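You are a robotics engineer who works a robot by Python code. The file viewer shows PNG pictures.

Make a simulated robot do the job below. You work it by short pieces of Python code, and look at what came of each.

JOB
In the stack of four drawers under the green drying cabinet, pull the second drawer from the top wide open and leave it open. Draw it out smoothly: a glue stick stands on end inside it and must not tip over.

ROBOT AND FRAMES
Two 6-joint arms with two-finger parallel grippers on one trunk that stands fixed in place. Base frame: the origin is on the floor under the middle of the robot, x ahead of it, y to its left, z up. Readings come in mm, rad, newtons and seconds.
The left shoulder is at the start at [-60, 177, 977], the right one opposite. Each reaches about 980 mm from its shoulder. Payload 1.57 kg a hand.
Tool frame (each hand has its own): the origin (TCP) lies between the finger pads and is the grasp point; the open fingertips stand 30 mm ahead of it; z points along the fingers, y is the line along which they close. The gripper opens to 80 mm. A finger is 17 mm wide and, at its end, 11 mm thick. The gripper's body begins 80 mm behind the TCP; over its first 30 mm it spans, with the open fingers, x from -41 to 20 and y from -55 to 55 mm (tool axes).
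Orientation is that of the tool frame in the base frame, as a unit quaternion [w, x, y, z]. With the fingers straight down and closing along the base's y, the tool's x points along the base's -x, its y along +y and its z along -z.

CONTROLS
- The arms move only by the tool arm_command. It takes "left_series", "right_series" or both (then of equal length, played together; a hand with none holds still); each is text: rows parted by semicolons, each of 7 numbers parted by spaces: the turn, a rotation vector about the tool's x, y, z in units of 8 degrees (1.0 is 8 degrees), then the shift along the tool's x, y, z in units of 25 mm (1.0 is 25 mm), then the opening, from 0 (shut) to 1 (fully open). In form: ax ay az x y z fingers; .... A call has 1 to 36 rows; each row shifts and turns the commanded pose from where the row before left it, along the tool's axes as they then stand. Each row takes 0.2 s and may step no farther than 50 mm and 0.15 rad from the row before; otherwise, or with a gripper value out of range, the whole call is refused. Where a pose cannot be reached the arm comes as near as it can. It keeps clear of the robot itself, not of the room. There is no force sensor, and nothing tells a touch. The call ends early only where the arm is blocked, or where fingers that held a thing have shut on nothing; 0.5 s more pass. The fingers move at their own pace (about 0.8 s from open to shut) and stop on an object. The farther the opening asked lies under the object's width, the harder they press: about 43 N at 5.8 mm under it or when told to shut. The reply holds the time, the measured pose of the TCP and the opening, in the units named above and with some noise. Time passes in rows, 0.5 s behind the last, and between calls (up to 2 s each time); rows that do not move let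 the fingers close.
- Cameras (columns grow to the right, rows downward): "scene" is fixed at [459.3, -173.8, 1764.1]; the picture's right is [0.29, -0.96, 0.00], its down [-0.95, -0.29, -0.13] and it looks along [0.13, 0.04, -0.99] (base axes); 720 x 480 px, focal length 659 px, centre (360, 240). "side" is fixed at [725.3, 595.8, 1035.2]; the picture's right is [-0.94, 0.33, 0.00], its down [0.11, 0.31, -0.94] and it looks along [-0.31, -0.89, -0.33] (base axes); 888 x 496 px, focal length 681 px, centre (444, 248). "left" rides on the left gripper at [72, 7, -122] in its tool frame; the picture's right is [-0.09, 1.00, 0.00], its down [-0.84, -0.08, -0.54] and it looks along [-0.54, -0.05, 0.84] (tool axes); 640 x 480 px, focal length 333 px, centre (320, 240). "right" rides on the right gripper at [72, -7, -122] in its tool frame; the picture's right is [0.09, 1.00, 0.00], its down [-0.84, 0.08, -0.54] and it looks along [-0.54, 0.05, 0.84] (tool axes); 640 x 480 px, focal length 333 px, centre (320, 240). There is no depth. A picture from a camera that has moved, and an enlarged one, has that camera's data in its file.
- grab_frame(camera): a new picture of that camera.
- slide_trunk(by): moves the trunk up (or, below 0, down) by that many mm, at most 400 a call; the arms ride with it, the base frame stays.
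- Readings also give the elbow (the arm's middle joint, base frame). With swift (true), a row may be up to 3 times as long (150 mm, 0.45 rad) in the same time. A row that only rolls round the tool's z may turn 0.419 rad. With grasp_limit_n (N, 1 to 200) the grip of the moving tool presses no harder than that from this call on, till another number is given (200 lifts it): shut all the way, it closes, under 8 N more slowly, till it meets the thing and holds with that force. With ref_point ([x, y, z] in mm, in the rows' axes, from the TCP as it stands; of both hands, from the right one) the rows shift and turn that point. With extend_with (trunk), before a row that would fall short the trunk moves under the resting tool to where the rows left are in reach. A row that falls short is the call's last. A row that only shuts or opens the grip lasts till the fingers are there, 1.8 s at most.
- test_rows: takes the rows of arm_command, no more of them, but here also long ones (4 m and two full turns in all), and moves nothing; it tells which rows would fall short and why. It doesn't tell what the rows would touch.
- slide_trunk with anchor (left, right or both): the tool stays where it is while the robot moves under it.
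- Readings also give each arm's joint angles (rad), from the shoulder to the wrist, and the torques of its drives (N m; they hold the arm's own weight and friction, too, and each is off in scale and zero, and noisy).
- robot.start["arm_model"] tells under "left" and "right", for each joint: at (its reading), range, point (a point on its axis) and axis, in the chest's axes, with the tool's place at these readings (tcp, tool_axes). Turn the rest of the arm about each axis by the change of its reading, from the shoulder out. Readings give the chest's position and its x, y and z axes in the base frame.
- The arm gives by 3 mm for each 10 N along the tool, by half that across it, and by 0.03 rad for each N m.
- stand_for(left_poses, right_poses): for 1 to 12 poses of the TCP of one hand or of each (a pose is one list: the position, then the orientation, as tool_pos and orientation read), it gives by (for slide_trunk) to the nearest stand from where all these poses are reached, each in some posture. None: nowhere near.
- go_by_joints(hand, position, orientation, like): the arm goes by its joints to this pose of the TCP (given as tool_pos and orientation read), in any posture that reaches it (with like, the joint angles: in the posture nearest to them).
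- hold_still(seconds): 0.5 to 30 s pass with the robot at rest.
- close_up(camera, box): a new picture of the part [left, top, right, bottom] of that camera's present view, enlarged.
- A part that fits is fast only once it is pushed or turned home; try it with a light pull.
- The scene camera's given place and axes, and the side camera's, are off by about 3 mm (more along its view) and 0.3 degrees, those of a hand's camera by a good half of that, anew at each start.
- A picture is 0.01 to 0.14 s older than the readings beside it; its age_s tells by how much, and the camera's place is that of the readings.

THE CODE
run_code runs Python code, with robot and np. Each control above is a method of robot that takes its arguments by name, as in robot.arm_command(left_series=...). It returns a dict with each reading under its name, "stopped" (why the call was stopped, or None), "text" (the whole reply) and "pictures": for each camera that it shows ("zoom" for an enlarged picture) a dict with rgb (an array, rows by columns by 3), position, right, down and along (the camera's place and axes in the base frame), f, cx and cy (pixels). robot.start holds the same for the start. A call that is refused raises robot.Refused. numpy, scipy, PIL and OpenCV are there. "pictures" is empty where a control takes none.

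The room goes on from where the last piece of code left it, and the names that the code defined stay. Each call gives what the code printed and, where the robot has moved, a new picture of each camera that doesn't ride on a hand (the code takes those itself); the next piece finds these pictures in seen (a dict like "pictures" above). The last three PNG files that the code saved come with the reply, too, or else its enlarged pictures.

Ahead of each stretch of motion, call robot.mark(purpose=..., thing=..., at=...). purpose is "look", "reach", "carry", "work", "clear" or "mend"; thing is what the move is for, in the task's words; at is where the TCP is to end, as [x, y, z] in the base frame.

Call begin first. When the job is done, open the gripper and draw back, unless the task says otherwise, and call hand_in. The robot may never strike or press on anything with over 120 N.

Request:
begin()

```text
The code runs in /workdir/runs/start0.
time_s: 0.0
left_tool_pos: [460.0, 146.4, 907.5]
left_orientation: [0.0, 0.0, 1.0, 0.001]
left_gripper_width: 79.9
left_joint angles: [-0.063, 0.272, 0.0, 1.904, -0.01, 1.417, 0.063]
left_joint torques: [0.04, -16.04, 0.08, -8.01, 0.08, -0.09, 0.19]
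left_elbow: [78.9, 170.4, 1286.7]
right_tool_pos: [357.4, -210.1, 888.0]
right_orientation: [0.0, -0.001, 1.0, 0.001]
right_gripper_width: 80.3
right_joint angles: [0.086, 0.038, 0.0, 2.061, 0.014, 1.417, -0.086]
right_joint torques: [0.98, -15.57, -0.03, -6.94, -0.01, 0.08, 0.01]
right_elbow: [8.7, -178.5, 1313.9]
trunk travel left (down, up): [-261.0, 67.0]
chest position: [-89.7, -1.4, 981.5]
chest axes: [[0.9882, 0.0, -0.1533], [0.0, 1.0, 0.0], [0.1533, 0.0, 0.9882]]
at 0 s; pictures: scene, side
```

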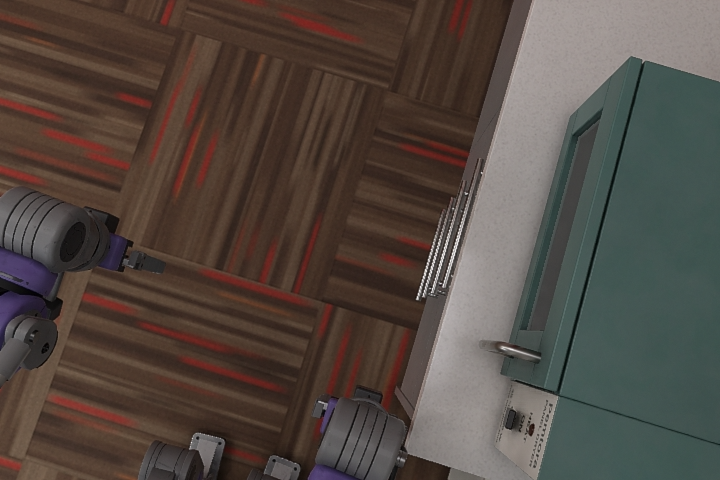

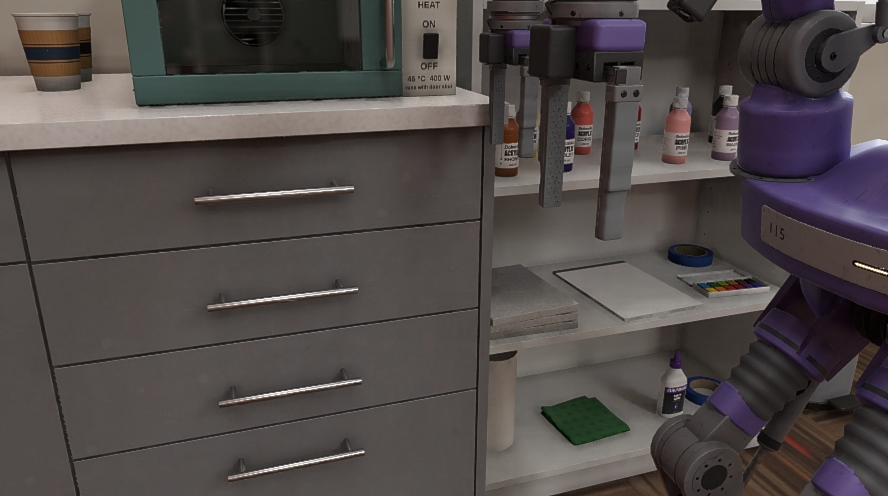

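```python
print(robot.start.keys())
print(robot.start['arm_model'])
for k,p in robot.start['pictures'].items():
    print(k,{a:b for a,b in p.items() if a!='rgb'})
z1=robot.close_up(camera='scene',box=[380,140,560,320])
z2=robot.close_up(camera='side',box=[180,250,380,350])
for z in (z1,z2):
    p=z['pictures']['zoom'];print(p['rgb'].shape,{a:b for a,b in p.items() if a!='rgb'})
```

```text
dict_keys(['stopped', 'text', 'time_s', 'left_tool_pos', 'left_orientation', 'left_gripper_width', 'left_joint angles', 'left_joint torques', 'left_elbow', 'right_tool_pos', 'right_orientation', 'right_gripper_width', 'right_joint angles', 'right_joint torques', 'right_elbow', 'trunk travel left (down, up)', 'chest position', 'chest axes', 'pictures', 'arm_model'])
{'left': {'at': [-0.06248, 0.27279, 0.0, 1.90381, -0.0096, 1.41721, 0.06318], 'range': [[-2.25147, 2.25147], [-0.90757, 1.46608], [0.0, 0.0], [0.48869, 2.9147], [-2.86234, 2.86234], [-2.00713, 2.00713], [-3.00197, 3.00197]], 'point': [[30.0, 176.6, -161.9], [30.0, 176.6, 0.0], [57.7, 174.8, 99.2], [122.3, 170.8, 330.5], [421.1, 152.1, 226.9], [520.9, 145.8, 226.9], [530.9, 145.8, 162.7]], 'axis': [[0.0, 0.0, 1.0], [0.0, 0.0, 0.0], [0.0, 0.0, 0.0], [0.0, 0.0, 0.0], [-0.9981, 0.0625, 0.0], [0.0625, 0.998, 0.0096], [-0.1533, 0.0001, 0.9882]], 'slides': [False, False, False, False, False, False, False], 'tcp': [554.6, 145.8, 9.5], 'tool_axes': [[-0.9882, 0.0, -0.1533], [0.0, 1.0, -0.0001], [0.1533, -0.0001, -0.9882]]}, 'right': {'at': [0.08482, 0.03857, 0.0, 2.06106, 0.01326, 1.41738, -0.08587], 'range': [[-2.25147, 2.25147], [-0.90757, 1.46608], [0.0, 0.0], [0.48869, 2.9147], [-2.86234, 2.86234], [-2.00713, 2.00713], [-3.00197, 3.00197]], 'point': [[30.0, -176.6, -161.9], [30.0, -176.6, 0.0], [34.0, -176.9, 102.9], [43.2, -177.7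, 342.9], [321.7, -201.4, 193.8], [421.3, -209.8, 193.8], [431.3, -209.8, 129.6]], 'axis': [[0.0, 0.0, -1.0], [0.0, 0.0, 0.0], [0.0, 0.0, 0.0], [0.0, 0.0, 0.0], [0.9964, -0.0847, 0.0], [0.0847, 0.9963, 0.0132], [0.1533, 0.0001, -0.9882]], 'slides': [False, False, False, False, False, False, False], 'tcp': [455.0, -209.8, -23.6], 'tool_axes': [[-0.9882, 0.0, -0.1533], [0.0, 1.0, 0.0001], [0.1533, 0.0001, -0.9882]]}}
scene {'position': array([ 459.3, -173.8, 1764.1]), 'right': array([ 0.2895, -0.9572,  0.    ]), 'down': array([-0.9489, -0.287 , -0.1316]), 'along': array([ 0.1259,  0.0381, -0.9913]), 'f': 659.4, 'cx': 360.0, 'cy': 240.0, 'age_s': 0.053}
right {'position': array([ 284.5, -217.6, 1011.9]), 'right': array([-0.0927,  0.9957, -0.0017]), 'down': array([0.8362, 0.0787, 0.5427]), 'along': array([ 0.5405,  0.0489, -0.84  ]), 'f': 333.0, 'cx': 320.0, 'cy': 240.0, 'age_s': 0.046}
left {'position': array([ 387.9,  152.8, 1028.5]), 'right': array([ 9.200e-02,  9.957e-01, -1.000e-04]), 'down': array([ 0.8361, -0.0773,  0.5431]), 'along': array([ 0.5407, -0.0501, -0.8397]), 'f': 333.0, 'cx': 320.0, 'cy': 240.0, 'age_s': 0.037}
side {'position': array([ 725.3,  595.8, 1035.2]), 'right': array([-0.9445,  0.3284,  0.    ]), 'down': array([ 0.1094,  0.3148, -0.9428]), 'along': array([-0.3096, -0.8906, -0.3332]), 'f': 681.4, 'cx': 444.0, 'cy': 248.0, 'age_s': 0.057}
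(480, 720, 3) {'position': array([ 459.3, -173.8, 1764.1]), 'right': array([ 0.2895, -0.9572,  0.    ]), 'down': array([-0.9489, -0.287 , -0.1316]), 'along': array([ 0.1259,  0.0381, -0.9913]), 'f': 1758.4, 'cx': 66.7, 'cy': 266.7, 'age_s': 0.053}
(496, 888, 3) {'position': array([ 725.3,  595.8, 1035.2]), 'right': array([-0.9445,  0.3284,  0.    ]), 'down': array([ 0.1094,  0.3148, -0.9428]), 'along': array([-0.3096, -0.8906, -0.3332]), 'f': 3025.3, 'cx': 1172.2, 'cy': 17.1, 'age_s': 0.057}
at 0 s; pictures: 002_zoom.png, 003_zoom.png
```

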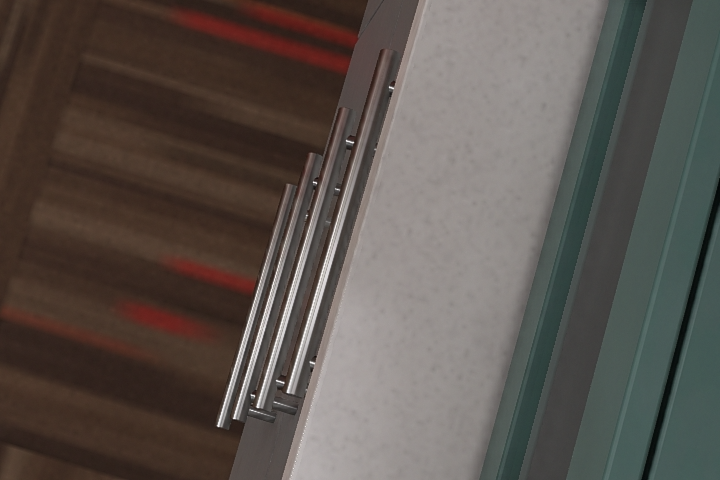

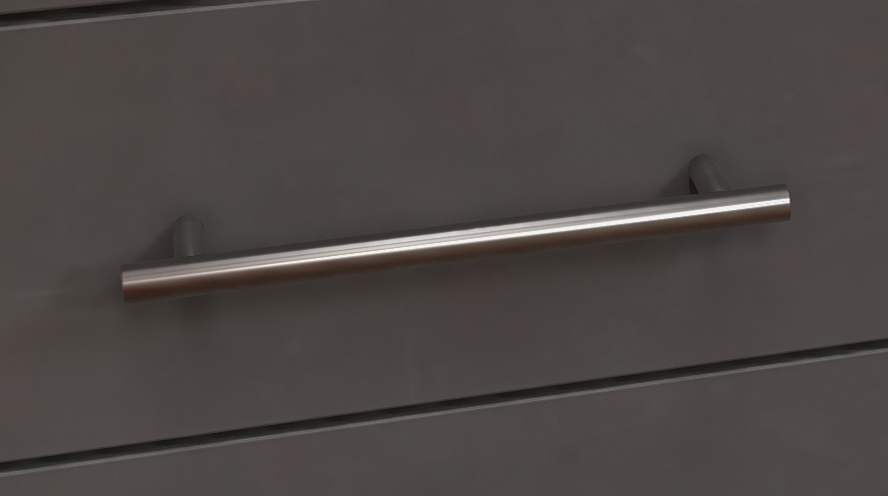

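```python
from PIL import Image
def ray(p,u,v):
    d=p['along']+p['right']*(u-p['cx'])/p['f']+p['down']*(v-p['cy'])/p['f']
    return np.array(p['position'],float),d/np.linalg.norm(d)
def tri(*rs):
    A=np.zeros((3,3));b=np.zeros(3)
    for o,d in rs:
        M=np.eye(3)-np.outer(d,d);A+=M;b+=M@o
    x=np.linalg.solve(A,b)
    return x,[round(float(np.linalg.norm(np.cross(x-o,d))),1) for o,d in rs]
def proj(p,X):
    d=np.array(X)-p['position'];z=d@p['along']
    return np.array([p['cx']+p['f']*(d@p['right'])/z,p['cy']+p['f']*(d@p['down'])/z])
np.set_printoptions(precision=3,suppress=True)
Z1=z1['pictures']['zoom'];Z2=z2['pictures']['zoom'];S=robot.start['pictures']['side'];C=robot.start['pictures']['scene']
print(tri(ray(Z1,344,108),ray(Z2,123,283)))
print(tri(ray(Z1,262,408),ray(Z2,789,202)))
for a,b in [((388,50),(194,201)),((293,395),(354,188)),((313,153),(219,404)),((239,420),(361,380)),((291,184),(228,478)),((222,428),(365,452))]:
    print(tri(ray(Z1,*a),ray(S,*b)))
print('counter corner',tri(ray(C,406,452),ray(S,489,97)))
Image.fromarray(robot.start['pictures']['left']['rgb']).save('l.png')
Image.fromarray(robot.start['pictures']['right']['rgb']).save('r.png')
```

```text
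(array([ 748.82 , -271.434,  665.517]), [1.0, 1.0])
(array([ 549.916, -274.325,  662.573]), [0.7, 0.7])
(array([ 749.467, -273.16 ,  809.393]), [0.6, 0.6])
(array([ 549.072, -275.044,  808.632]), [0.1, 0.1])
(array([ 749.243, -271.962,  520.718]), [1.7, 1.7])
(array([ 549.943, -274.52 ,  518.518]), [1.8, 1.8])
(array([ 749.219, -271.868,  398.307]), [2.3, 2.3])
(array([ 549.077, -273.675,  393.405]), [1.8, 1.8])
counter corner (array([ 342.13 , -277.459,  920.234]), [13.5, 13.5])
at 0 s; pictures: l.png, r.png
```

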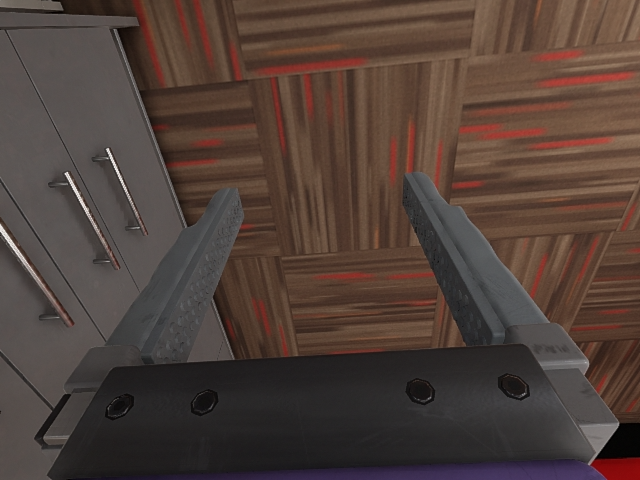

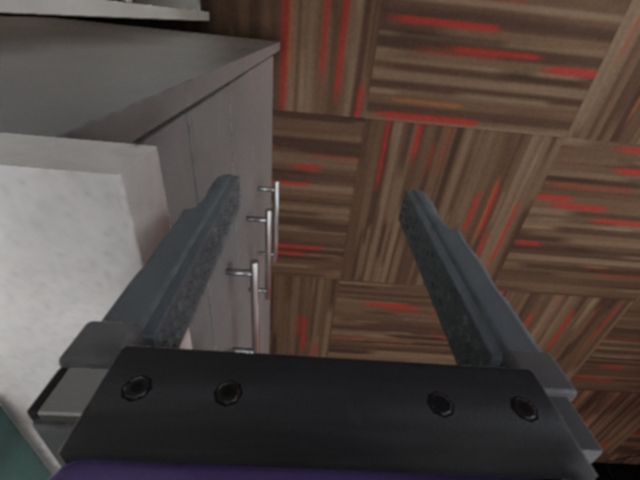

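```python
from scipy.spatial.transform import Rotation as Rot
def hit(r,ax,val):
    o,d=r;return o+d*(val-o[ax])/d[ax]
L=robot.start['pictures']['left'];Rr=robot.start['pictures']['right']
print('post bases',hit(ray(Z2,188,230),2,665.3),hit(ray(Z2,702,170),2,663))
for uv in [(31,263),(481,220),(54,367),(479,308),(8,152)]:
    print(uv,hit(ray(S,*uv),1,-308))
for X in [(549.5,-274,663),(549.5,-274,809),(549.5,-274,519),(749,-272,519),(549.5,-274,395),(749,-272,395)]:
    print(X,proj(L,X),proj(Rr,X))
print('post right cam',hit(ray(Rr,227,272),2,663),hit(ray(Rr,255,273),2,663))
print('post left cam',hit(ray(L,41,319),2,663),hit(ray(L,72,324),2,663))
Rg=np.array([[-1,0,0],[0,0,-1],[0,-1,0]],float).T
def quat(R):
    q=Rot.from_matrix(R).as_quat();return [float(q[3]),float(q[0]),float(q[1]),float(q[2])]
def rotm(q): return Rot.from_quat([q[1],q[2],q[3],q[0]]).as_matrix()
print(np.linalg.det(Rg),quat(Rg))
r=robot.stand_for(left_poses=[[649,y,664]+quat(Rg) for y in (-273,-200,-100,0,100,180)])
print(r['text'])
```

```text
post bases [ 730.268 -307.113  665.3  ] [ 571.598 -308.906  663.   ]
(31, 263) [ 946.739 -308.     739.735]
(481, 220) [ 352.453 -308.     734.725]
(54, 367) [ 946.125 -308.     595.609]
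(479, 308) [ 353.016 -308.     590.553]
(8, 152) [ 945.775 -308.     877.048]
(549.5, -274, 663) [ -8.506 215.648] [258.454 261.357]
(549.5, -274, 809) [-145.941  295.556] [233.911 354.645]
(549.5, -274, 519) [ 65.53  172.602] [272.027 209.768]
(749, -272, 519) [118.604 269.996] [271.547 298.632]
(549.5, -274, 395) [106.89  148.553] [279.72  180.527]
(749, -272, 395) [146.627 235.862] [278.222 261.434]
post right cam [ 571.085 -315.802  663.   ] [ 569.281 -278.714  663.   ]
post left cam [ 728.306 -311.381  663.   ] [ 743.238 -269.148  663.   ]
1.0 [0.0, 0.0, 0.7071067811865475, -0.7071067811865475]
by: None
at 0 s; pictures: scene, side
```

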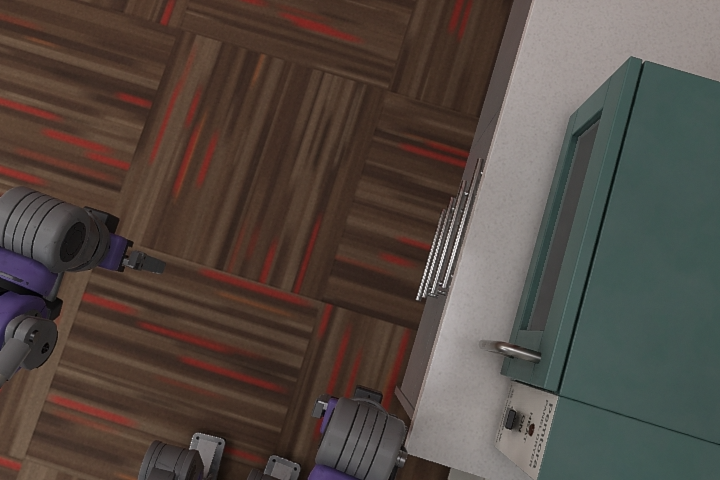

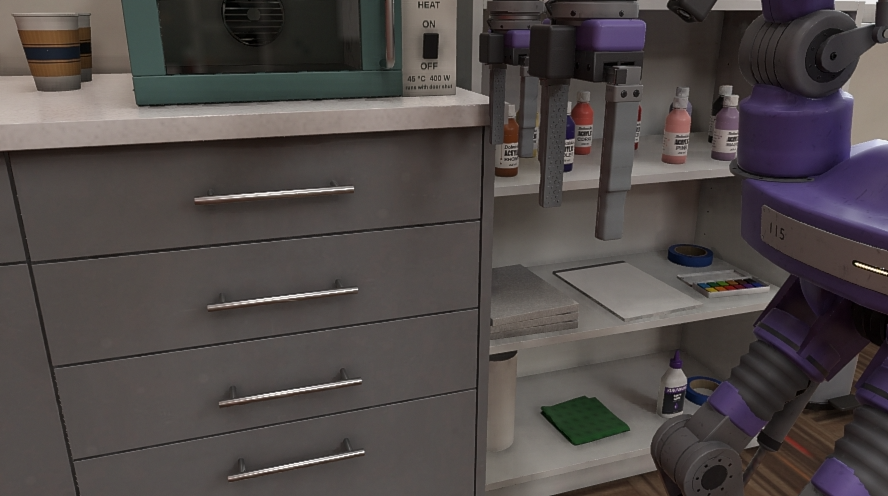

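```python
def Rgrasp(yaw,pitch,flip=False):
    # yaw: fingers turned from -y toward +x ; pitch: fingers downward (about the bar's axis)
    R=Rot.from_euler('x',pitch,degrees=True).as_matrix()@Rot.from_euler('z',yaw,degrees=True).as_matrix()@Rg
    if flip: R=R@np.diag([-1,-1,1])
    return R
print(Rgrasp(20,20)[:,2])
for yaw,pitch in [(0,0),(15,0),(30,0),(45,0),(0,20),(20,20),(0,40)]:
    out=[]
    for y in (-273,-100,50,130,200):
        r=robot.stand_for(left_poses=[[640,y,664]+quat(Rgrasp(yaw,pitch))])
        out.append(r.get('by'))
    print(yaw,pitch,out)
```

```text
[ 0.342 -0.883 -0.321]
0 0 [None, -200.0, -200.0, None, None]
15 0 [-200.0, -200.0, -200.0, -200.0, -200.0]
30 0 [-200.0, -200.0, -200.0, -200.0, -200.0]
45 0 [-200.0, -100.0, -100.0, -100.0, -200.0]
0 20 [None, -200.0, -200.0, None, None]
20 20 [-200.0, -200.0, -200.0, -200.0, -200.0]
0 40 [None, -200.0, -200.0, -200.0, None]
at 0 s; pictures: scene, side
```

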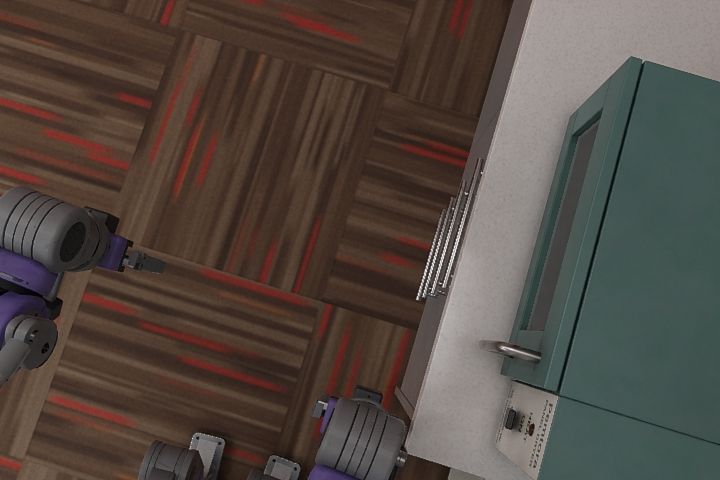

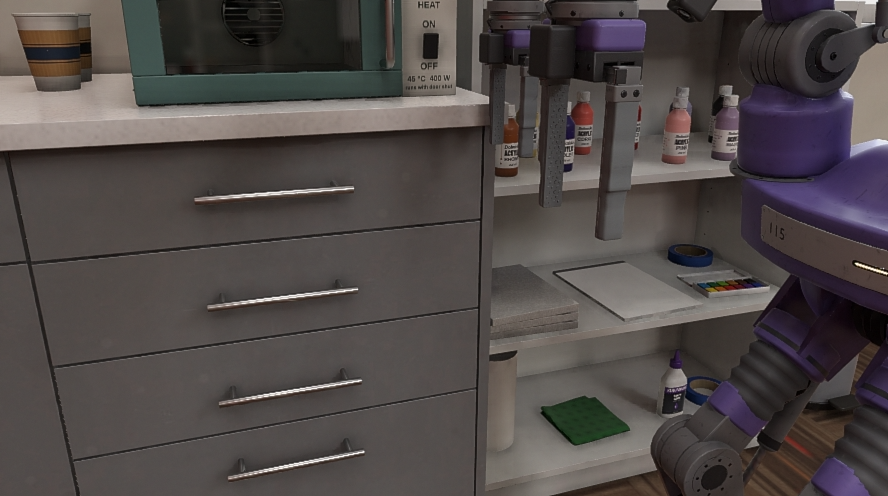

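```python
def rows_from(p0,R0,poses):
    out=[];p=np.array(p0,float);R=R0
    for (pn,Rn,g) in poses:
        rv=Rot.from_matrix(R.T@Rn).as_rotvec()/np.radians(8)
        s=R.T@(np.array(pn,float)-p)/25
        out.append(' '.join('%.5f'%v for v in [*rv,*s])+' %.4f'%g)
        p=np.array(pn,float);R=Rn
    return '; '.join(out)
def ik(p,R,cp,ca,side=1):
    A=np.array(ca);w=A@(np.array(p)-220*R[:,2]-np.array(cp))-np.array([30,176.6*side,0])
    az=np.arctan2(w[1],w[0]);r=np.hypot(w[0],w[1])-100;D=np.hypot(r,w[2])
    a,b=343.2,316.8
    if D>a+b: return ('far',round(D))
    th=np.arctan2(r,w[2]);q2=th-np.arccos((a*a+D*D-b*b)/(2*a*D));q4=th+np.arccos((b*b+D*D-a*a)/(2*b*D))
    z=A@R[:,2];f=np.array([np.cos(az),np.sin(az),0])
    return np.array([az,q2,q4,q4-q2,np.arccos(z@f),D])
st=robot.start;p0=np.array(st['left_tool_pos']);R0=rotm(st['left_orientation'])
print(ik(p0,R0,st['chest position'],st['chest axes']))
for x,yaw,pitch in [(640,30,0),(640,40,0),(610,30,0),(610,40,0),(610,30,20),(640,30,25)]:
    R=Rgrasp(yaw,pitch)
    ps=[([x,y,664],R,0.6) for y in (-150,-273,-100,50,130,200)]
    r=robot.test_rows(left_series=rows_from(p0,R0,ps))
    print(x,yaw,pitch,r['text'])
    for y in (-273,-50,200): print('   ',ik([x,y,664],R,st['chest position'],st['chest axes']))
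```

```text
[ -0.06    0.271   1.899   1.628   1.417 453.502]
640 30 0 left hand would fall short: row 1, 2, 3, 5, 6 (row 1: joint 2 at its end (1 is at the shoulder); short by 9.0 mm and 0.035 rad; the last pose is in reach with the trunk moved by -50.0 mm; with extend_with the robot looks for a place from which the rows are in reach)
    [ -0.388   1.601   2.289   0.688   0.668 621.416]
    [ -0.055   1.471   2.496   1.026   0.999 575.23 ]
    [  0.329   1.554   2.358   0.804   1.382 607.535]
640 40 0 left hand would fall short: row 2, 3 (row 2: joint 2 at its end (1 is at the shoulder); short by 113.0 mm and 0.0 rad; the last pose is in reach with the trunk moved by -50.0 mm; with extend_with the robot looks for a place from which the rows are in reach)
    [ -0.436   1.555   2.379   0.824   0.452 604.831]
    [ -0.094   1.43    2.602   1.172   0.789 550.162]
    [  0.312   1.48    2.504   1.024   1.192 575.588]
610 30 0 left hand would fall short: row 2, 3, 6 (row 2: joint 2 at its end (1 is at the shoulder); short by 93.0 mm and 0.0 rad; the last pose is in reach with the trunk moved by -50.0 mm; with extend_with the robot looks for a place from which the rows are in reach)
    [ -0.405   1.534   2.411   0.877   0.651 597.598]
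    [ -0.058   1.429   2.602   1.173   0.997 549.823]
    [  0.344   1.498   2.472   0.975   1.397 583.259]
610 40 0 left hand would fall short: row 2 (row 2: joint 2 at its end (1 is at the shoulder); short by 40.0 mm and 0.0 rad; another posture of the arm reaches the last pose; with extend_with the robot looks for a place from which the rows are in reach)
    [ -0.456   1.503   2.487   0.984   0.433 581.851]
    [ -0.099   1.4     2.701   1.302   0.784 525.319]
    [  0.327   1.442   2.605   1.163   1.207 551.645]
610 30 20 every row is in reach
    [ -0.427   1.353   2.397   1.044   0.595 572.312]
    [ -0.078   1.246   2.583   1.337   0.926 518.206]
    [  0.332   1.302   2.48    1.177   1.323 549.078]
640 30 25 every row is in reach
    [ -0.419   1.375   2.279   0.904   0.606 593.833]
    [ -0.085   1.245   2.475   1.23    0.909 539.215]
    [  0.309   1.304   2.381   1.077   1.281 566.821]
at 0 s; pictures: scene, side
```

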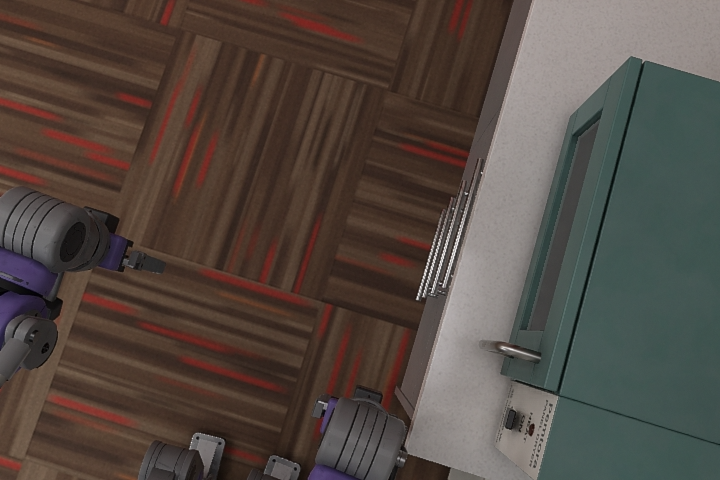

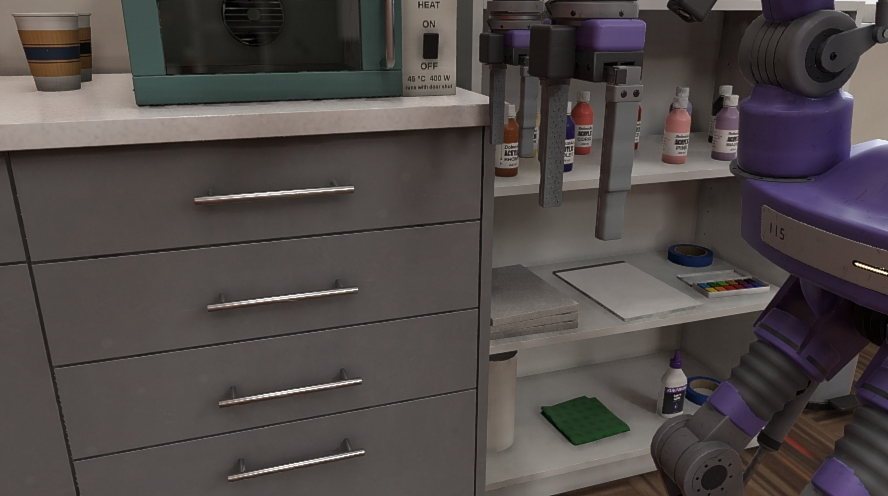

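```python
from scipy.spatial.transform import Slerp
RG=Rgrasp(28,24)
bar=np.array([635,-273,664.])
pg=bar-13*RG[:,2]
pre=pg-65*RG[:,2]
def ease(t): return 0.5-0.5*np.cos(np.pi*t)
def seg(pa,Ra,ga,pb,Rb,gb,n):
    sl=Slerp([0,1],Rot.from_matrix([Ra,Rb]))
    return [(pa+(pb-pa)*ease(k/n),sl(min(1,ease(k/n))).as_matrix(),ga+(gb-ga)*ease(k/n)) for k in range(1,n+1)]
ap=seg(p0,R0,1,pre,RG,0.45,16)
print(pg,pre,max(np.linalg.norm(a[0]-b[0]) for a,b in zip(ap,ap[1:])),max(Rot.from_matrix(a[1].T@b[1]).magnitude() for a,b in zip(ap,ap[1:])))
ps=ap+[(pg+[0,d,0],RG,0.45) for d in range(0,551,50)]
print(robot.test_rows(left_series=rows_from(p0,R0,ps))['text'])
for p,R,g in ps[::2]: print(p,ik(p,R,st['chest position'],st['chest axes']))
```

```text
[ 628.897 -262.514  668.669] [ 598.381 -210.084  692.012] 42.8161551771184 0.1211736917679332
every row is in reach
[461.329 142.975 905.43 ] [ -0.062   0.275   1.904   1.63    1.412 453.182]
[471.661 116.361 889.342] [ -0.077   0.309   1.949   1.64    1.373 450.581]
[490.75   67.184 859.615] [ -0.107   0.382   2.041   1.659   1.293 446.007]
[515.692   2.931 820.776] [ -0.15    0.507   2.176   1.669   1.175 443.674]
[542.689 -66.615 778.736] [ -0.204   0.685   2.32    1.635   1.032 451.892]
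[ 567.631 -130.868  739.897] [ -0.263   0.888   2.423   1.536   0.888 475.19 ]
[ 586.72  -180.045  710.17 ] [ -0.312   1.066   2.464   1.398   0.774 505.527]
[ 597.052 -206.659  694.082] [ -0.34    1.172   2.467   1.295   0.714 526.692]
[ 628.897 -262.514  668.669] [ -0.401   1.341   2.317   0.976   0.656 583.048]
[ 628.897 -162.514  668.669] [ -0.255   1.266   2.429   1.163   0.787 551.685]
[628.897 -62.514 668.669] [ -0.098   1.231   2.486   1.254   0.933 534.63 ]
[628.897  37.486 668.669] [  0.065   1.228   2.491   1.263   1.086 533.02 ]
[628.897 137.486 668.669] [  0.224   1.256   2.445   1.189   1.238 546.968]
[628.897 237.486 668.669] [  0.372   1.321   2.345   1.024   1.38  575.528]
at 0 s; pictures: scene, side
```

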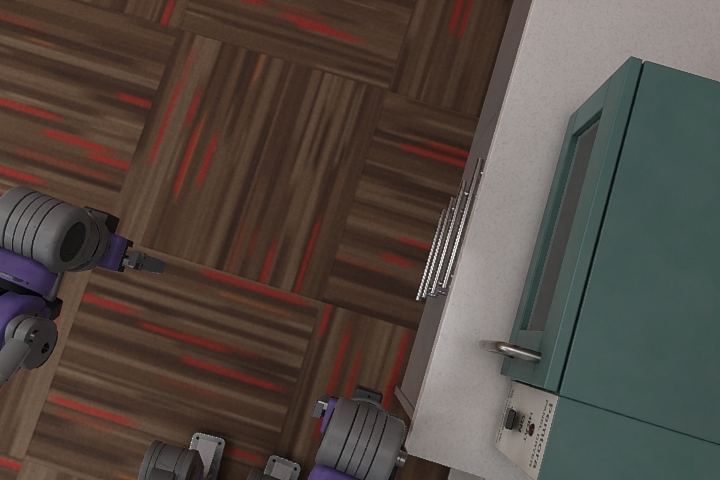

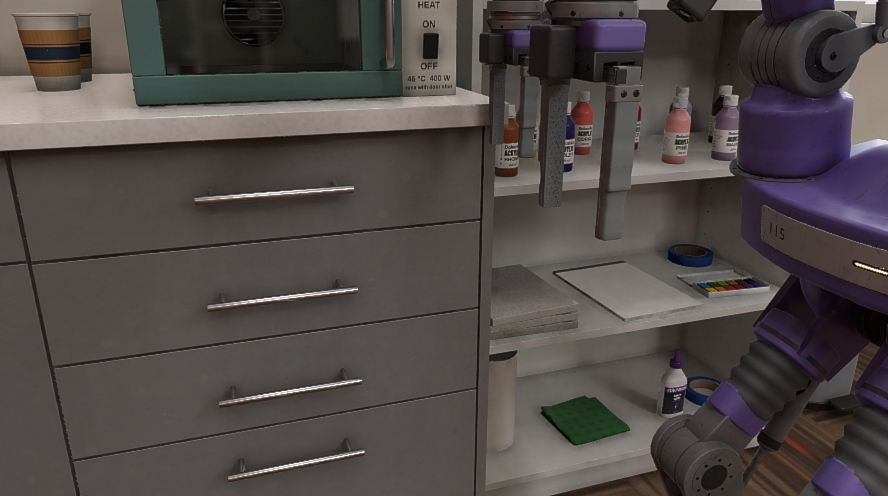

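```python
import cv2
robot.mark(purpose='reach',thing='handle of the second drawer from the top',at=[float(v) for v in pg])
r=robot.arm_command(left_series=rows_from(p0,R0,ap))
print(r['text'])
cp,cR=pre.copy(),RG
L1=robot.grab_frame(camera='left')['pictures']['left']
im=L1['rgb'].copy()
for X in [(549.5,-274,663),(749,-271.5,665.5),bar,(571,-309,663),(730,-307,665)]:
    u=proj(L1,X);print(X,u);cv2.circle(im,(int(round(u[0])),int(round(u[1]))),2,(255,0,0),-1)
Image.fromarray(im).resize((1280,960),Image.LANCZOS).save('l.png')
```

```text
time_s: 3.9
left_tool_pos: [599.0, -211.0, 690.6]
left_orientation: [0.202, -0.133, 0.814, -0.529]
left_gripper_width: 35.1
left_joint angles: [-0.347, 1.189, 0.0, 2.463, 1.115, 0.703, 0.016]
left_joint torques: [-0.9, -24.03, 0.58, -5.48, 0.57, -0.36, 0.17]
left_elbow: [255.0, 72.6, 1057.3]
right_tool_pos: [357.3, -210.1, 888.0]
right_orientation: [0.0, -0.001, 1.0, 0.001]
right_gripper_width: 80.3
right_joint angles: [0.086, 0.038, 0.0, 2.061, 0.014, 1.417, -0.086]
right_joint torques: [0.92, -15.63, 0.03, -6.95, 0.08, 0.15, 0.0]
right_elbow: [8.7, -178.5, 1313.9]
left joints allow a turn about the tool's z of: [2.967, -2.967]
trunk travel left (down, up): [-261.0, 67.0]
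chest position: [-89.7, -1.4, 981.5]
chest axes: [[0.9882, 0.0, -0.1532], [0.0, 1.0, 0.0], [0.1532, 0.0, 0.9882]]
(549.5, -274, 663) [304.202  16.379]
(749, -271.5, 665.5) [328.679 250.698]
[ 635. -273.  664.] [319.708 164.21 ]
(571, -309, 663) [280.128  30.561]
(730, -307, 665) [310.409 210.911]
at 4 s; pictures: scene, side, l.png
```

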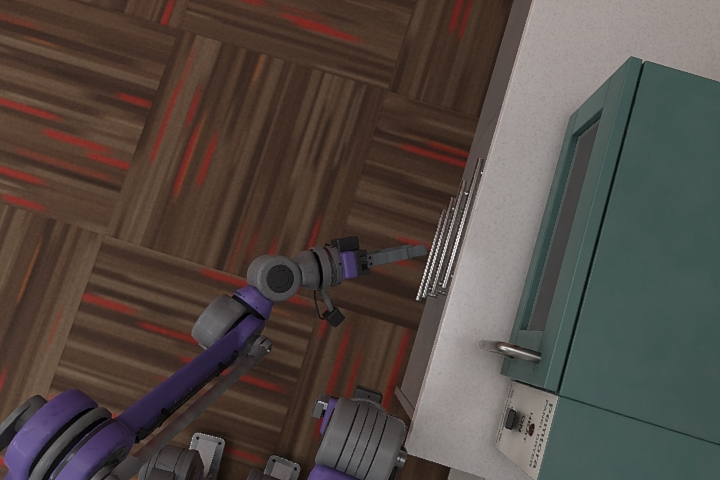

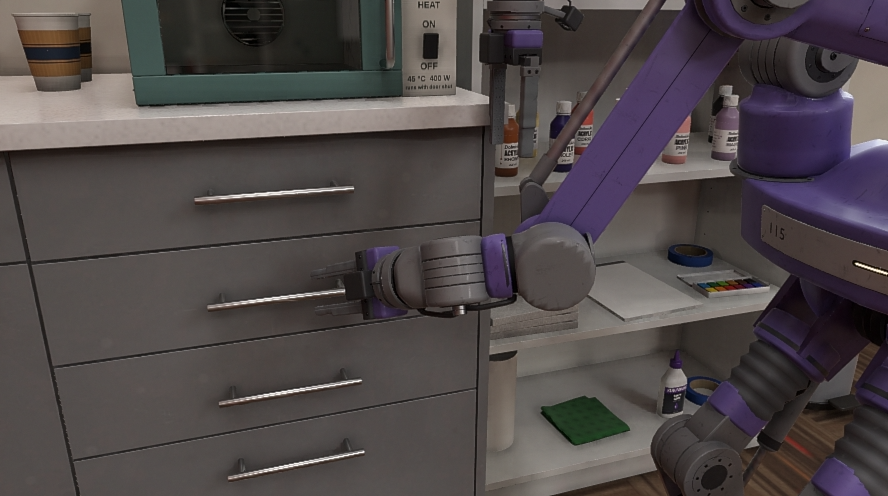

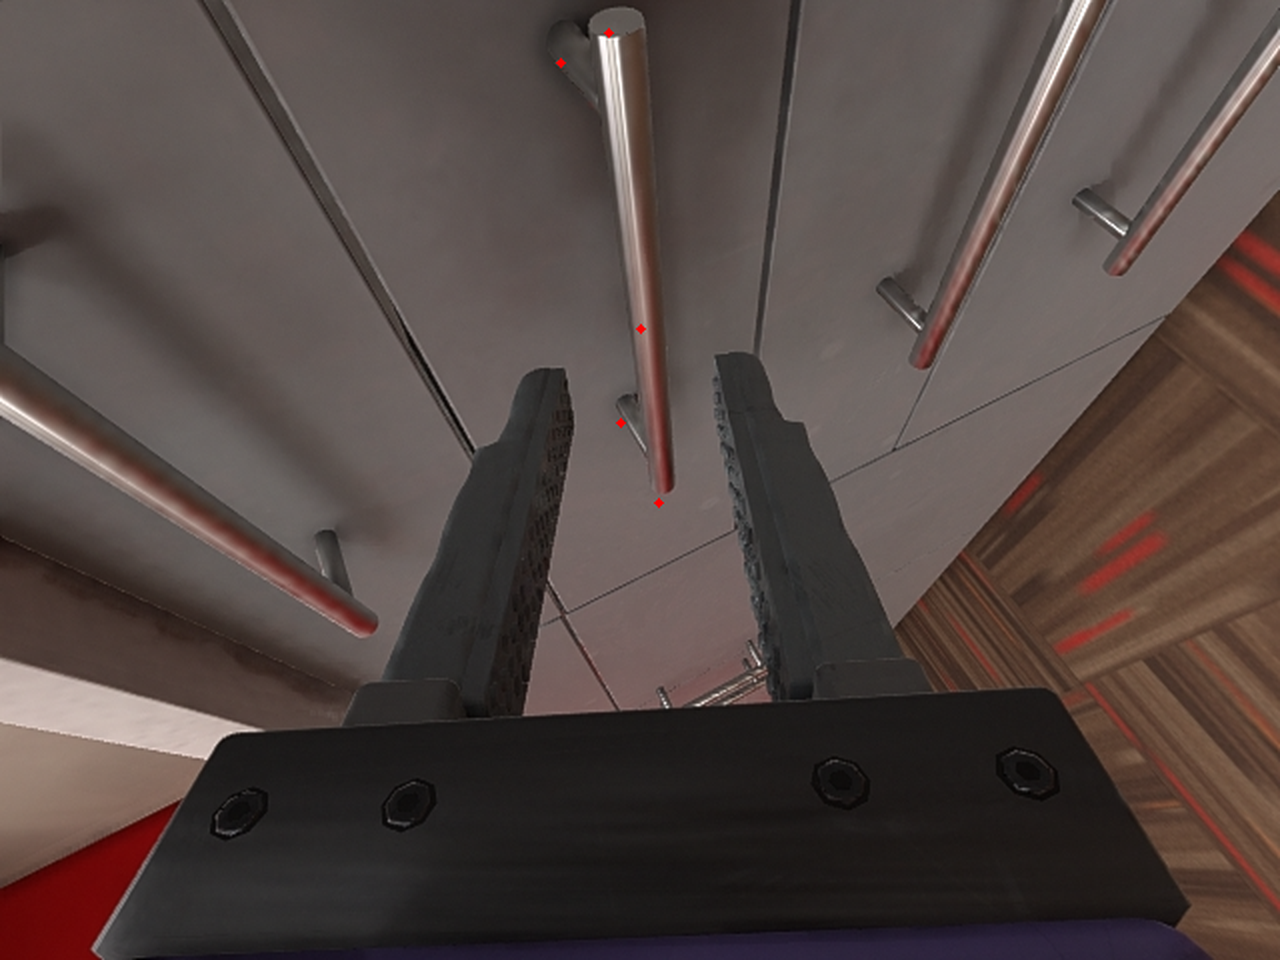

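```python
from scipy.optimize import least_squares
Rt=rotm(r['left_orientation']);pt=np.array(r['left_tool_pos'])
for s in (-1,1):
    for xx in (8.5,-8.5): print('tip',s,xx,2*proj(L1,pt+Rt@[xx,s*17.55,30]))
cams={'Z1':(Z1,0),'Z2':(Z2,1),'S':(S,1),'L':(L,2),'L1':(L1,2),'R':(Rr,3)}
# (camera, handle, end(-1 near,+1 far), kind, u, v)
obs=[('Z1',0,1,'e',388,51),('Z1',0,-1,'e',293,395),('Z1',1,1,'e',344,108.5),('Z1',1,-1,'e',262,408),('Z1',2,1,'e',313,153.5),('Z1',2,-1,'e',239,420),('Z1',3,1,'e',291,184.5),('Z1',3,-1,'e',222,428),
('Z2',1,1,'e',123,284),('Z2',1,-1,'e',788,202),('S',0,1,'e',194,201),('S',0,-1,'e',354,188),('S',2,1,'e',219,404),('S',2,-1,'e',361,380),('S',3,1,'e',228,478),('S',3,-1,'e',365,452),
('L1',1,-1,'e',308.3,11),('L1',1,1,'e',331,242),('L1',0,1,'e',181.5,311),('L1',2,1,'e',460.5,180),('L1',3,1,'e',557.5,134),
('L1',1,-1,'p',286,21),('L1',1,1,'p',314,202),('L1',0,1,'p',163,270),('L1',2,1,'p',443.5,143),('L1',3,1,'p',541.5,99),
('L',1,1,'e',71,323),('L',2,1,'e',117,267),('L',2,-1,'e',67,173),('L',3,1,'e',146,234),('L',3,-1,'e',108,150),
('R',1,-1,'e',255,262),('R',2,-1,'e',269.5,211),('R',3,-1,'e',277,182),('R',2,1,'e',268,298)]
def model(x,h,e,k):
    c,s=np.cos(x[2]),np.sin(x[2]);a=e*(x[3] if k=='e' else x[4]);b=0 if k=='e' else -x[5]
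    return np.array([x[0]+c*a-s*b,x[1]+s*a+c*b,x[6+h]])
def adj(p,d):
    M=np.array([p['right'],p['down'],p['along']]).T
    M2=M@Rot.from_rotvec(d[3:]).as_matrix()
    q=dict(p);q['position']=p['position']+M@d[:3];q['right'],q['down'],q['along']=M2.T;return q
def res(x):
    o=[]
    for c,h,e,k,u,v in obs:
        p,i=cams[c];o+=list((proj(adj(p,x[10+6*i:16+6*i]),model(x,h,e,k))-[u,v])/(1.5 if c[0]=='Z' else 0.9))
    for i in range(4):
        f=1 if i<2 else .6
        o+=list(x[10+6*i:13+6*i]/(np.array([2.5,2.5,4])*f))+list(x[13+6*i:16+6*i]/(0.005*f))
    return np.array(o)
x0=np.r_[649,-273,0,100,80,35,809,664,519,395,np.zeros(24)]
sol=least_squares(res,x0,x_scale='jac');X=sol.x
sd=np.sqrt(np.diag(np.linalg.inv(sol.jac.T@sol.jac)))
print(X[:10],np.degrees(X[2]),sd[:10],sol.cost);print(X[10:].reshape(4,6));print(sol.fun[:2*len(obs)].reshape(-1,2).round(1).tolist())
for s in (-1,1): print('tip adj',2*proj(adj(L1,X[22:28]),pt+Rt@[8.5,s*17.55,30]))
```

```text
tip -1 8.5 [569.509 366.523]
tip -1 -8.5 [579.181 426.935]
tip 1 8.5 [711.36  354.181]
tip 1 -8.5 [713.589 415.844]
[ 651.554 -279.538   -0.001   99.754   80.16    34.999  804.859  658.147
  512.665  388.135] -0.055120690219869685 [1.516 1.018 0.003 0.363 0.488 0.585 1.239 1.425 1.913 2.393] 20.254969979224228
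[[ 0.928 -0.043  2.843  0.001  0.005  0.006]
 [-0.4    0.391  2.918 -0.002 -0.002 -0.006]
 [ 0.856  0.829 -0.056 -0.    -0.003 -0.002]
 [-0.002 -1.114 -0.756  0.002  0.     0.   ]]
[[-0.0, 0.2], [-0.3, -0.6], [1.1, 0.7], [-0.2, 0.3], [0.1, 0.4], [-0.4, -0.4], [-0.2, 0.3], [0.2, -0.8], [0.2, 0.3], [-0.3, -0.3], [0.6, -0.7], [-0.9, -0.1], [0.5, 0.1], [0.1, 0.5], [0.7, 0.7], [-1.1, -0.5], [1.0, -0.4], [1.0, -1.4], [1.2, 0.7], [-0.4, -0.1], [-0.5, -0.1], [-1.7, 0.6], [-0.2, 0.0], [-0.4, 0.1], [0.1, 0.7], [0.1, 0.5], [-0.0, 1.4], [0.9, 1.3], [-0.3, -1.4], [-0.0, 0.6], [-0.3, -2.2], [-0.1, -0.1], [-0.3, -0.5], [0.3, -0.5], [0.1, 0.4]]
tip adj [568.309 362.83 ]
tip adj [710.11  350.684]
at 4 s; pictures: none, as the robot has not moved
```

```python
za=robot.close_up(camera='scene',box=[370,210,490,290])['pictures']['zoom']
zb=robot.close_up(camera='side',box=[260,250,410,334])['pictures']['zoom']
for nm,z,i in (('a',za,0),('b',zb,1)):
    im=z['rgb'].copy()
    for s in (-1,1):
        for xx in (8.5,-8.5):
            P=pt+Rt@[xx,s*17.55,30]
            u=proj(z,P);cv2.circle(im,(int(round(u[0])),int(round(u[1]))),2,(255,0,0),-1)
            u=proj(adj(z,X[10+6*i:16+6*i]),P);cv2.circle(im,(int(round(u[0])),int(round(u[1]))),2,(0,255,0),-1)
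    Image.fromarray(np.clip(im*1.5,0,255).astype(np.uint8)).save(nm+'.png')
```

```text
at 4 s; pictures: a.png, b.png
```

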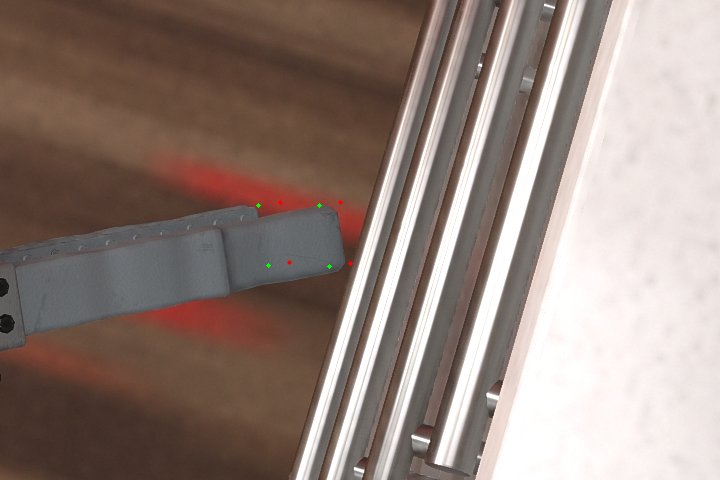

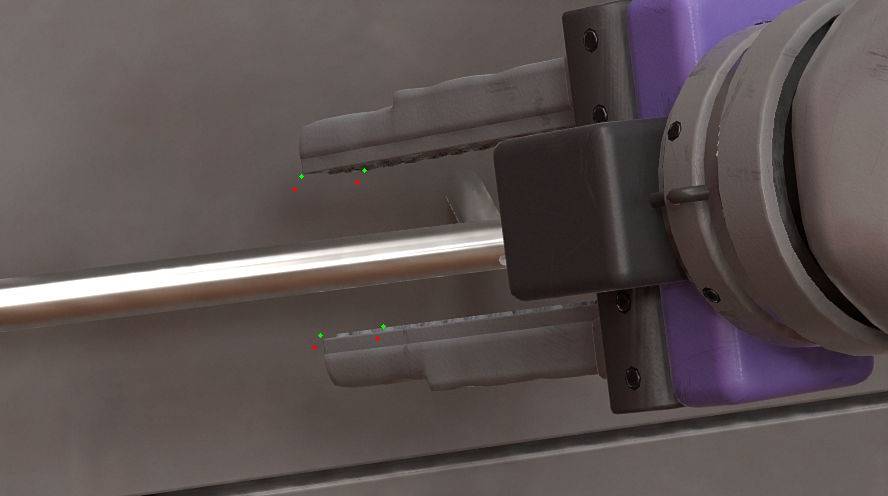

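```python
bar=np.array([639,-279.5,658.4])
pg=bar-12*RG[:,2]
tgt=cp+(pg-pt)
ps=seg(cp,cR,0.45,tgt,RG,0.40,7)
ps=[(p,R,0.45 if k<4 else [0.41,0.36,0.31][k-4]) for k,(p,R,g) in enumerate(ps)]
ps+=[(tgt,RG,g) for g in (0.26,0.21,0.16,0.0)]
rows=rows_from(cp,cR,ps)
print(robot.test_rows(left_series=rows)['text'])
robot.mark(purpose='reach',thing='handle of the second drawer from the top',at=[float(v) for v in pg])
r=robot.arm_command(left_series=rows,grasp_limit_n=40)
cp=tgt.copy()
print(pg);print(r['text'])
L2=robot.grab_frame(camera='left')['pictures']['left']
Image.fromarray(L2['rgb']).save('l.png')
zb=robot.close_up(camera='side',box=[190,240,400,358])['pictures']['zoom'];Image.fromarray(zb['rgb']).save('b.png')
```

```text
every row is in reach
[ 633.366 -269.821  662.71 ]
time_s: 6.4
left_tool_pos: [632.3, -270.5, 663.6]
left_orientation: [0.201, -0.132, 0.814, -0.529]
left_gripper_width: 11.6
left_joint angles: [-0.41, 1.37, 0.0, 2.293, 1.08, 0.649, 0.059]
left_joint torques: [-1.01, -25.09, 0.27, -5.85, 0.28, -0.15, 0.16]
left_elbow: [252.7, 41.7, 999.7]
right_tool_pos: [357.2, -210.1, 888.0]
right_orientation: [0.0, -0.001, 1.0, 0.001]
right_gripper_width: 80.3
right_joint angles: [0.086, 0.038, 0.0, 2.061, 0.014, 1.417, -0.086]
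right_joint torques: [0.83, -15.37, -0.54, -6.89, 0.04, 0.03, 0.06]
right_elbow: [8.7, -178.5, 1313.9]
left joints allow a turn about the tool's z of: [2.967, -2.967]
trunk travel left (down, up): [-261.0, 67.0]
chest position: [-89.8, -1.4, 981.5]
chest axes: [[0.9882, 0.0, -0.1531], [0.0, 1.0, 0.0], [0.1531, 0.0, 0.9882]]
at 6 s; pictures: scene, side, l.png, b.png
```

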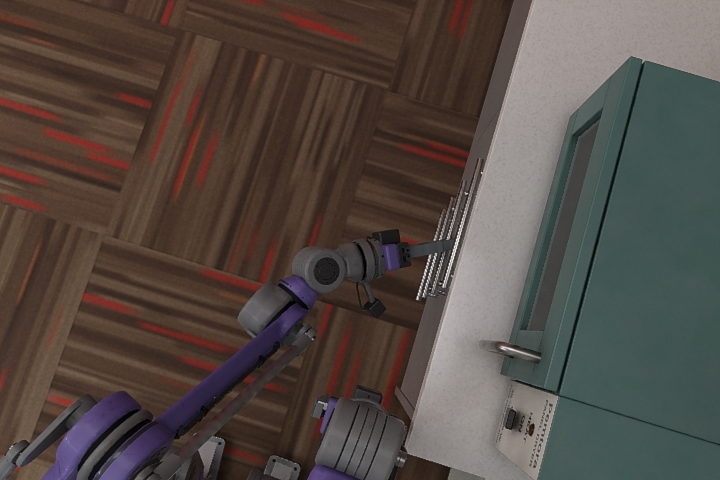

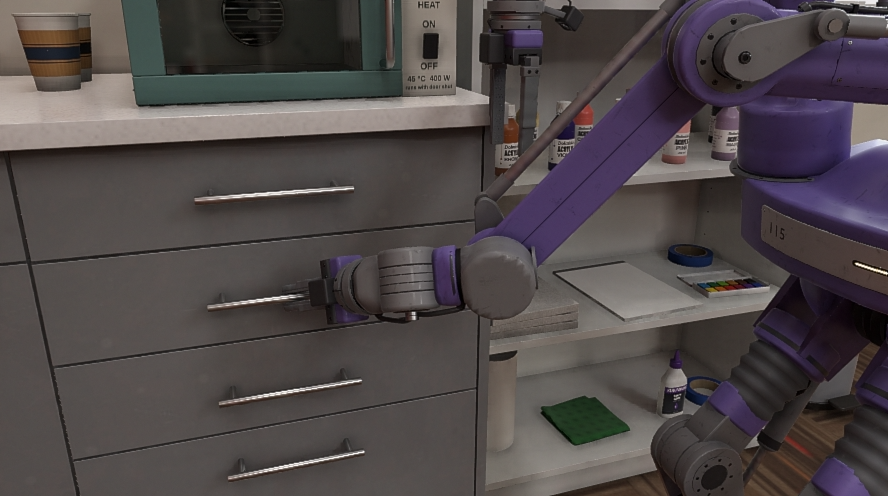

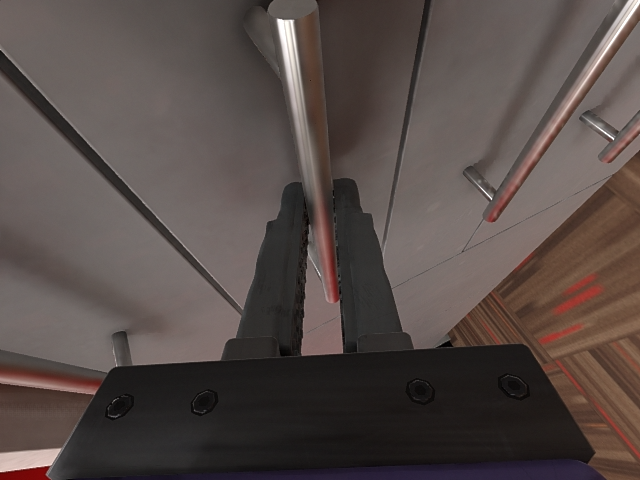

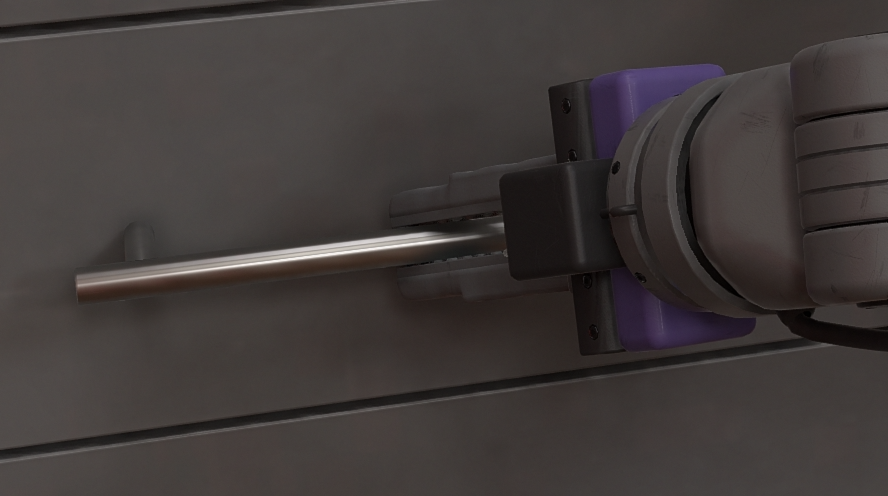

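```python
g0=np.array(r['left_tool_pos']);c0=cp.copy()
tgt=c0+[0,220,0]
ps=seg(cp,RG,0,tgt,RG,0,34)
robot.mark(purpose='work',thing='second drawer from the top',at=[float(v) for v in tgt])
r=robot.arm_command(left_series=rows_from(cp,RG,ps))
cp=tgt.copy()
print(r['stopped']);print(r['text']);print(np.array(r['left_tool_pos'])-g0)
L3=robot.grab_frame(camera='left')['pictures']['left']
Image.fromarray(L3['rgb']).save('l.png')
R3=robot.grab_frame(camera='right')['pictures']['right']
Image.fromarray(R3['rgb']).save('r.png')
```

```text
None
time_s: 13.5
left_tool_pos: [632.2, -52.3, 664.5]
left_orientation: [0.2, -0.131, 0.814, -0.529]
left_gripper_width: 11.5
left_joint angles: [-0.08, 1.25, 0.0, 2.477, 1.215, 0.956, -0.131]
left_joint torques: [4.5, -23.46, -0.02, -6.72, 0.68, -1.64, 0.23]
left_elbow: [279.6, 149.1, 1033.3]
right_tool_pos: [357.1, -210.3, 888.1]
right_orientation: [0.0, -0.001, 1.0, 0.001]
right_gripper_width: 80.3
right_joint angles: [0.086, 0.038, 0.0, 2.061, 0.014, 1.417, -0.086]
right_joint torques: [0.89, -15.38, -0.2, -7.5, 0.03, 0.11, 0.09]
right_elbow: [8.7, -178.5, 1313.9]
left joints allow a turn about the tool's z of: [2.793, -3.142]
trunk travel left (down, up): [-261.0, 67.0]
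chest position: [-89.9, -1.7, 981.5]
chest axes: [[0.9882, 0.0001, -0.153], [0.0, 1.0, 0.0003], [0.153, -0.0003, 0.9882]]
[ -0.1 218.2   0.9]
at 14 s; pictures: scene, side, l.png, r.png
```

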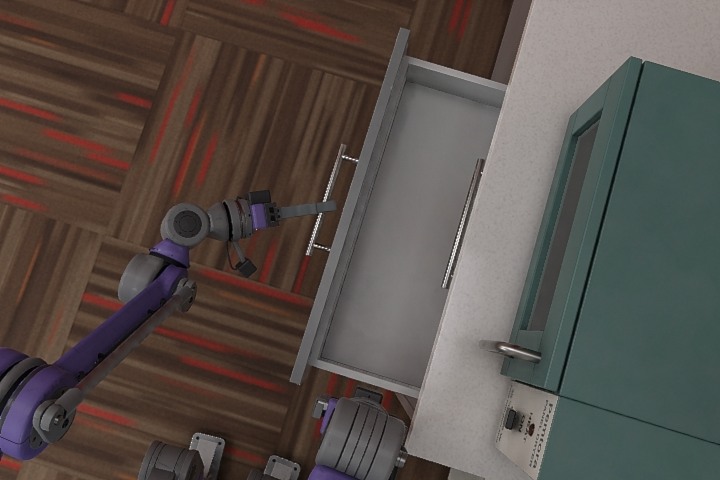

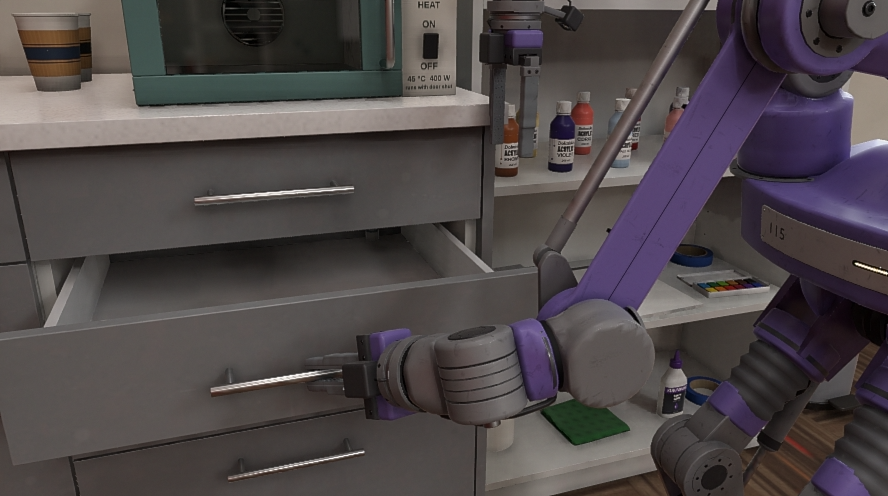

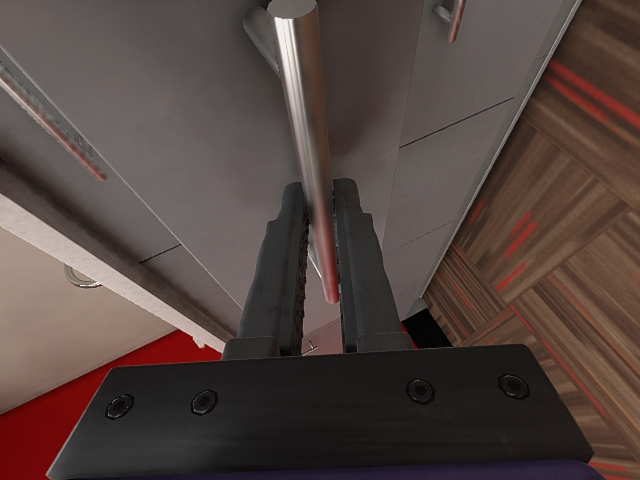

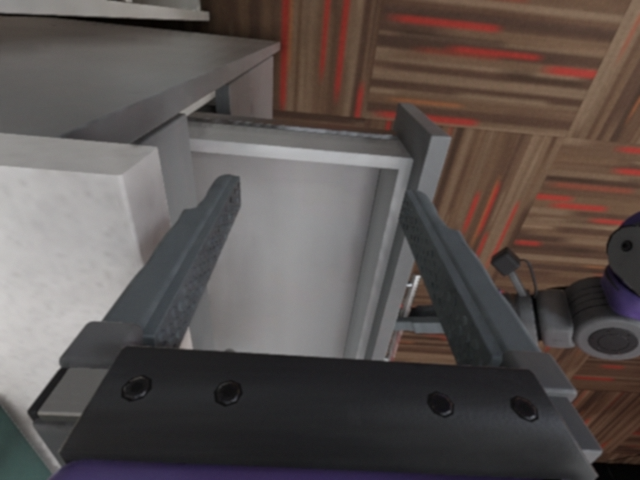

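```python
zb=robot.close_up(camera='side',box=[320,195,470,279])['pictures']['zoom']
Image.fromarray((255*(zb['rgb']/255.)**0.5).astype(np.uint8)).save('b.png')
Sa=adj(S,X[16:22]);Ca=adj(C,X[10:16])
print('stick',hit(ray(Sa,372,238),2,610))
print('counter front',hit(ray(Sa,489,97),1,-290),'back',hit(ray(Sa,110,74),2,905),hit(ray(Sa,5,77),2,905))
zr=robot.close_up(camera='right',box=[160,60,460,200])['pictures']['zoom'];Image.fromarray(zr['rgb']).save('r.png')
```

```text
stick [ 449.045 -632.682  610.   ]
counter front [ 355.285 -290.     915.717] back [ 897.576 -918.478  905.   ] [1075.318 -908.045  905.   ]
at 14 s; pictures: b.png, r.png
```

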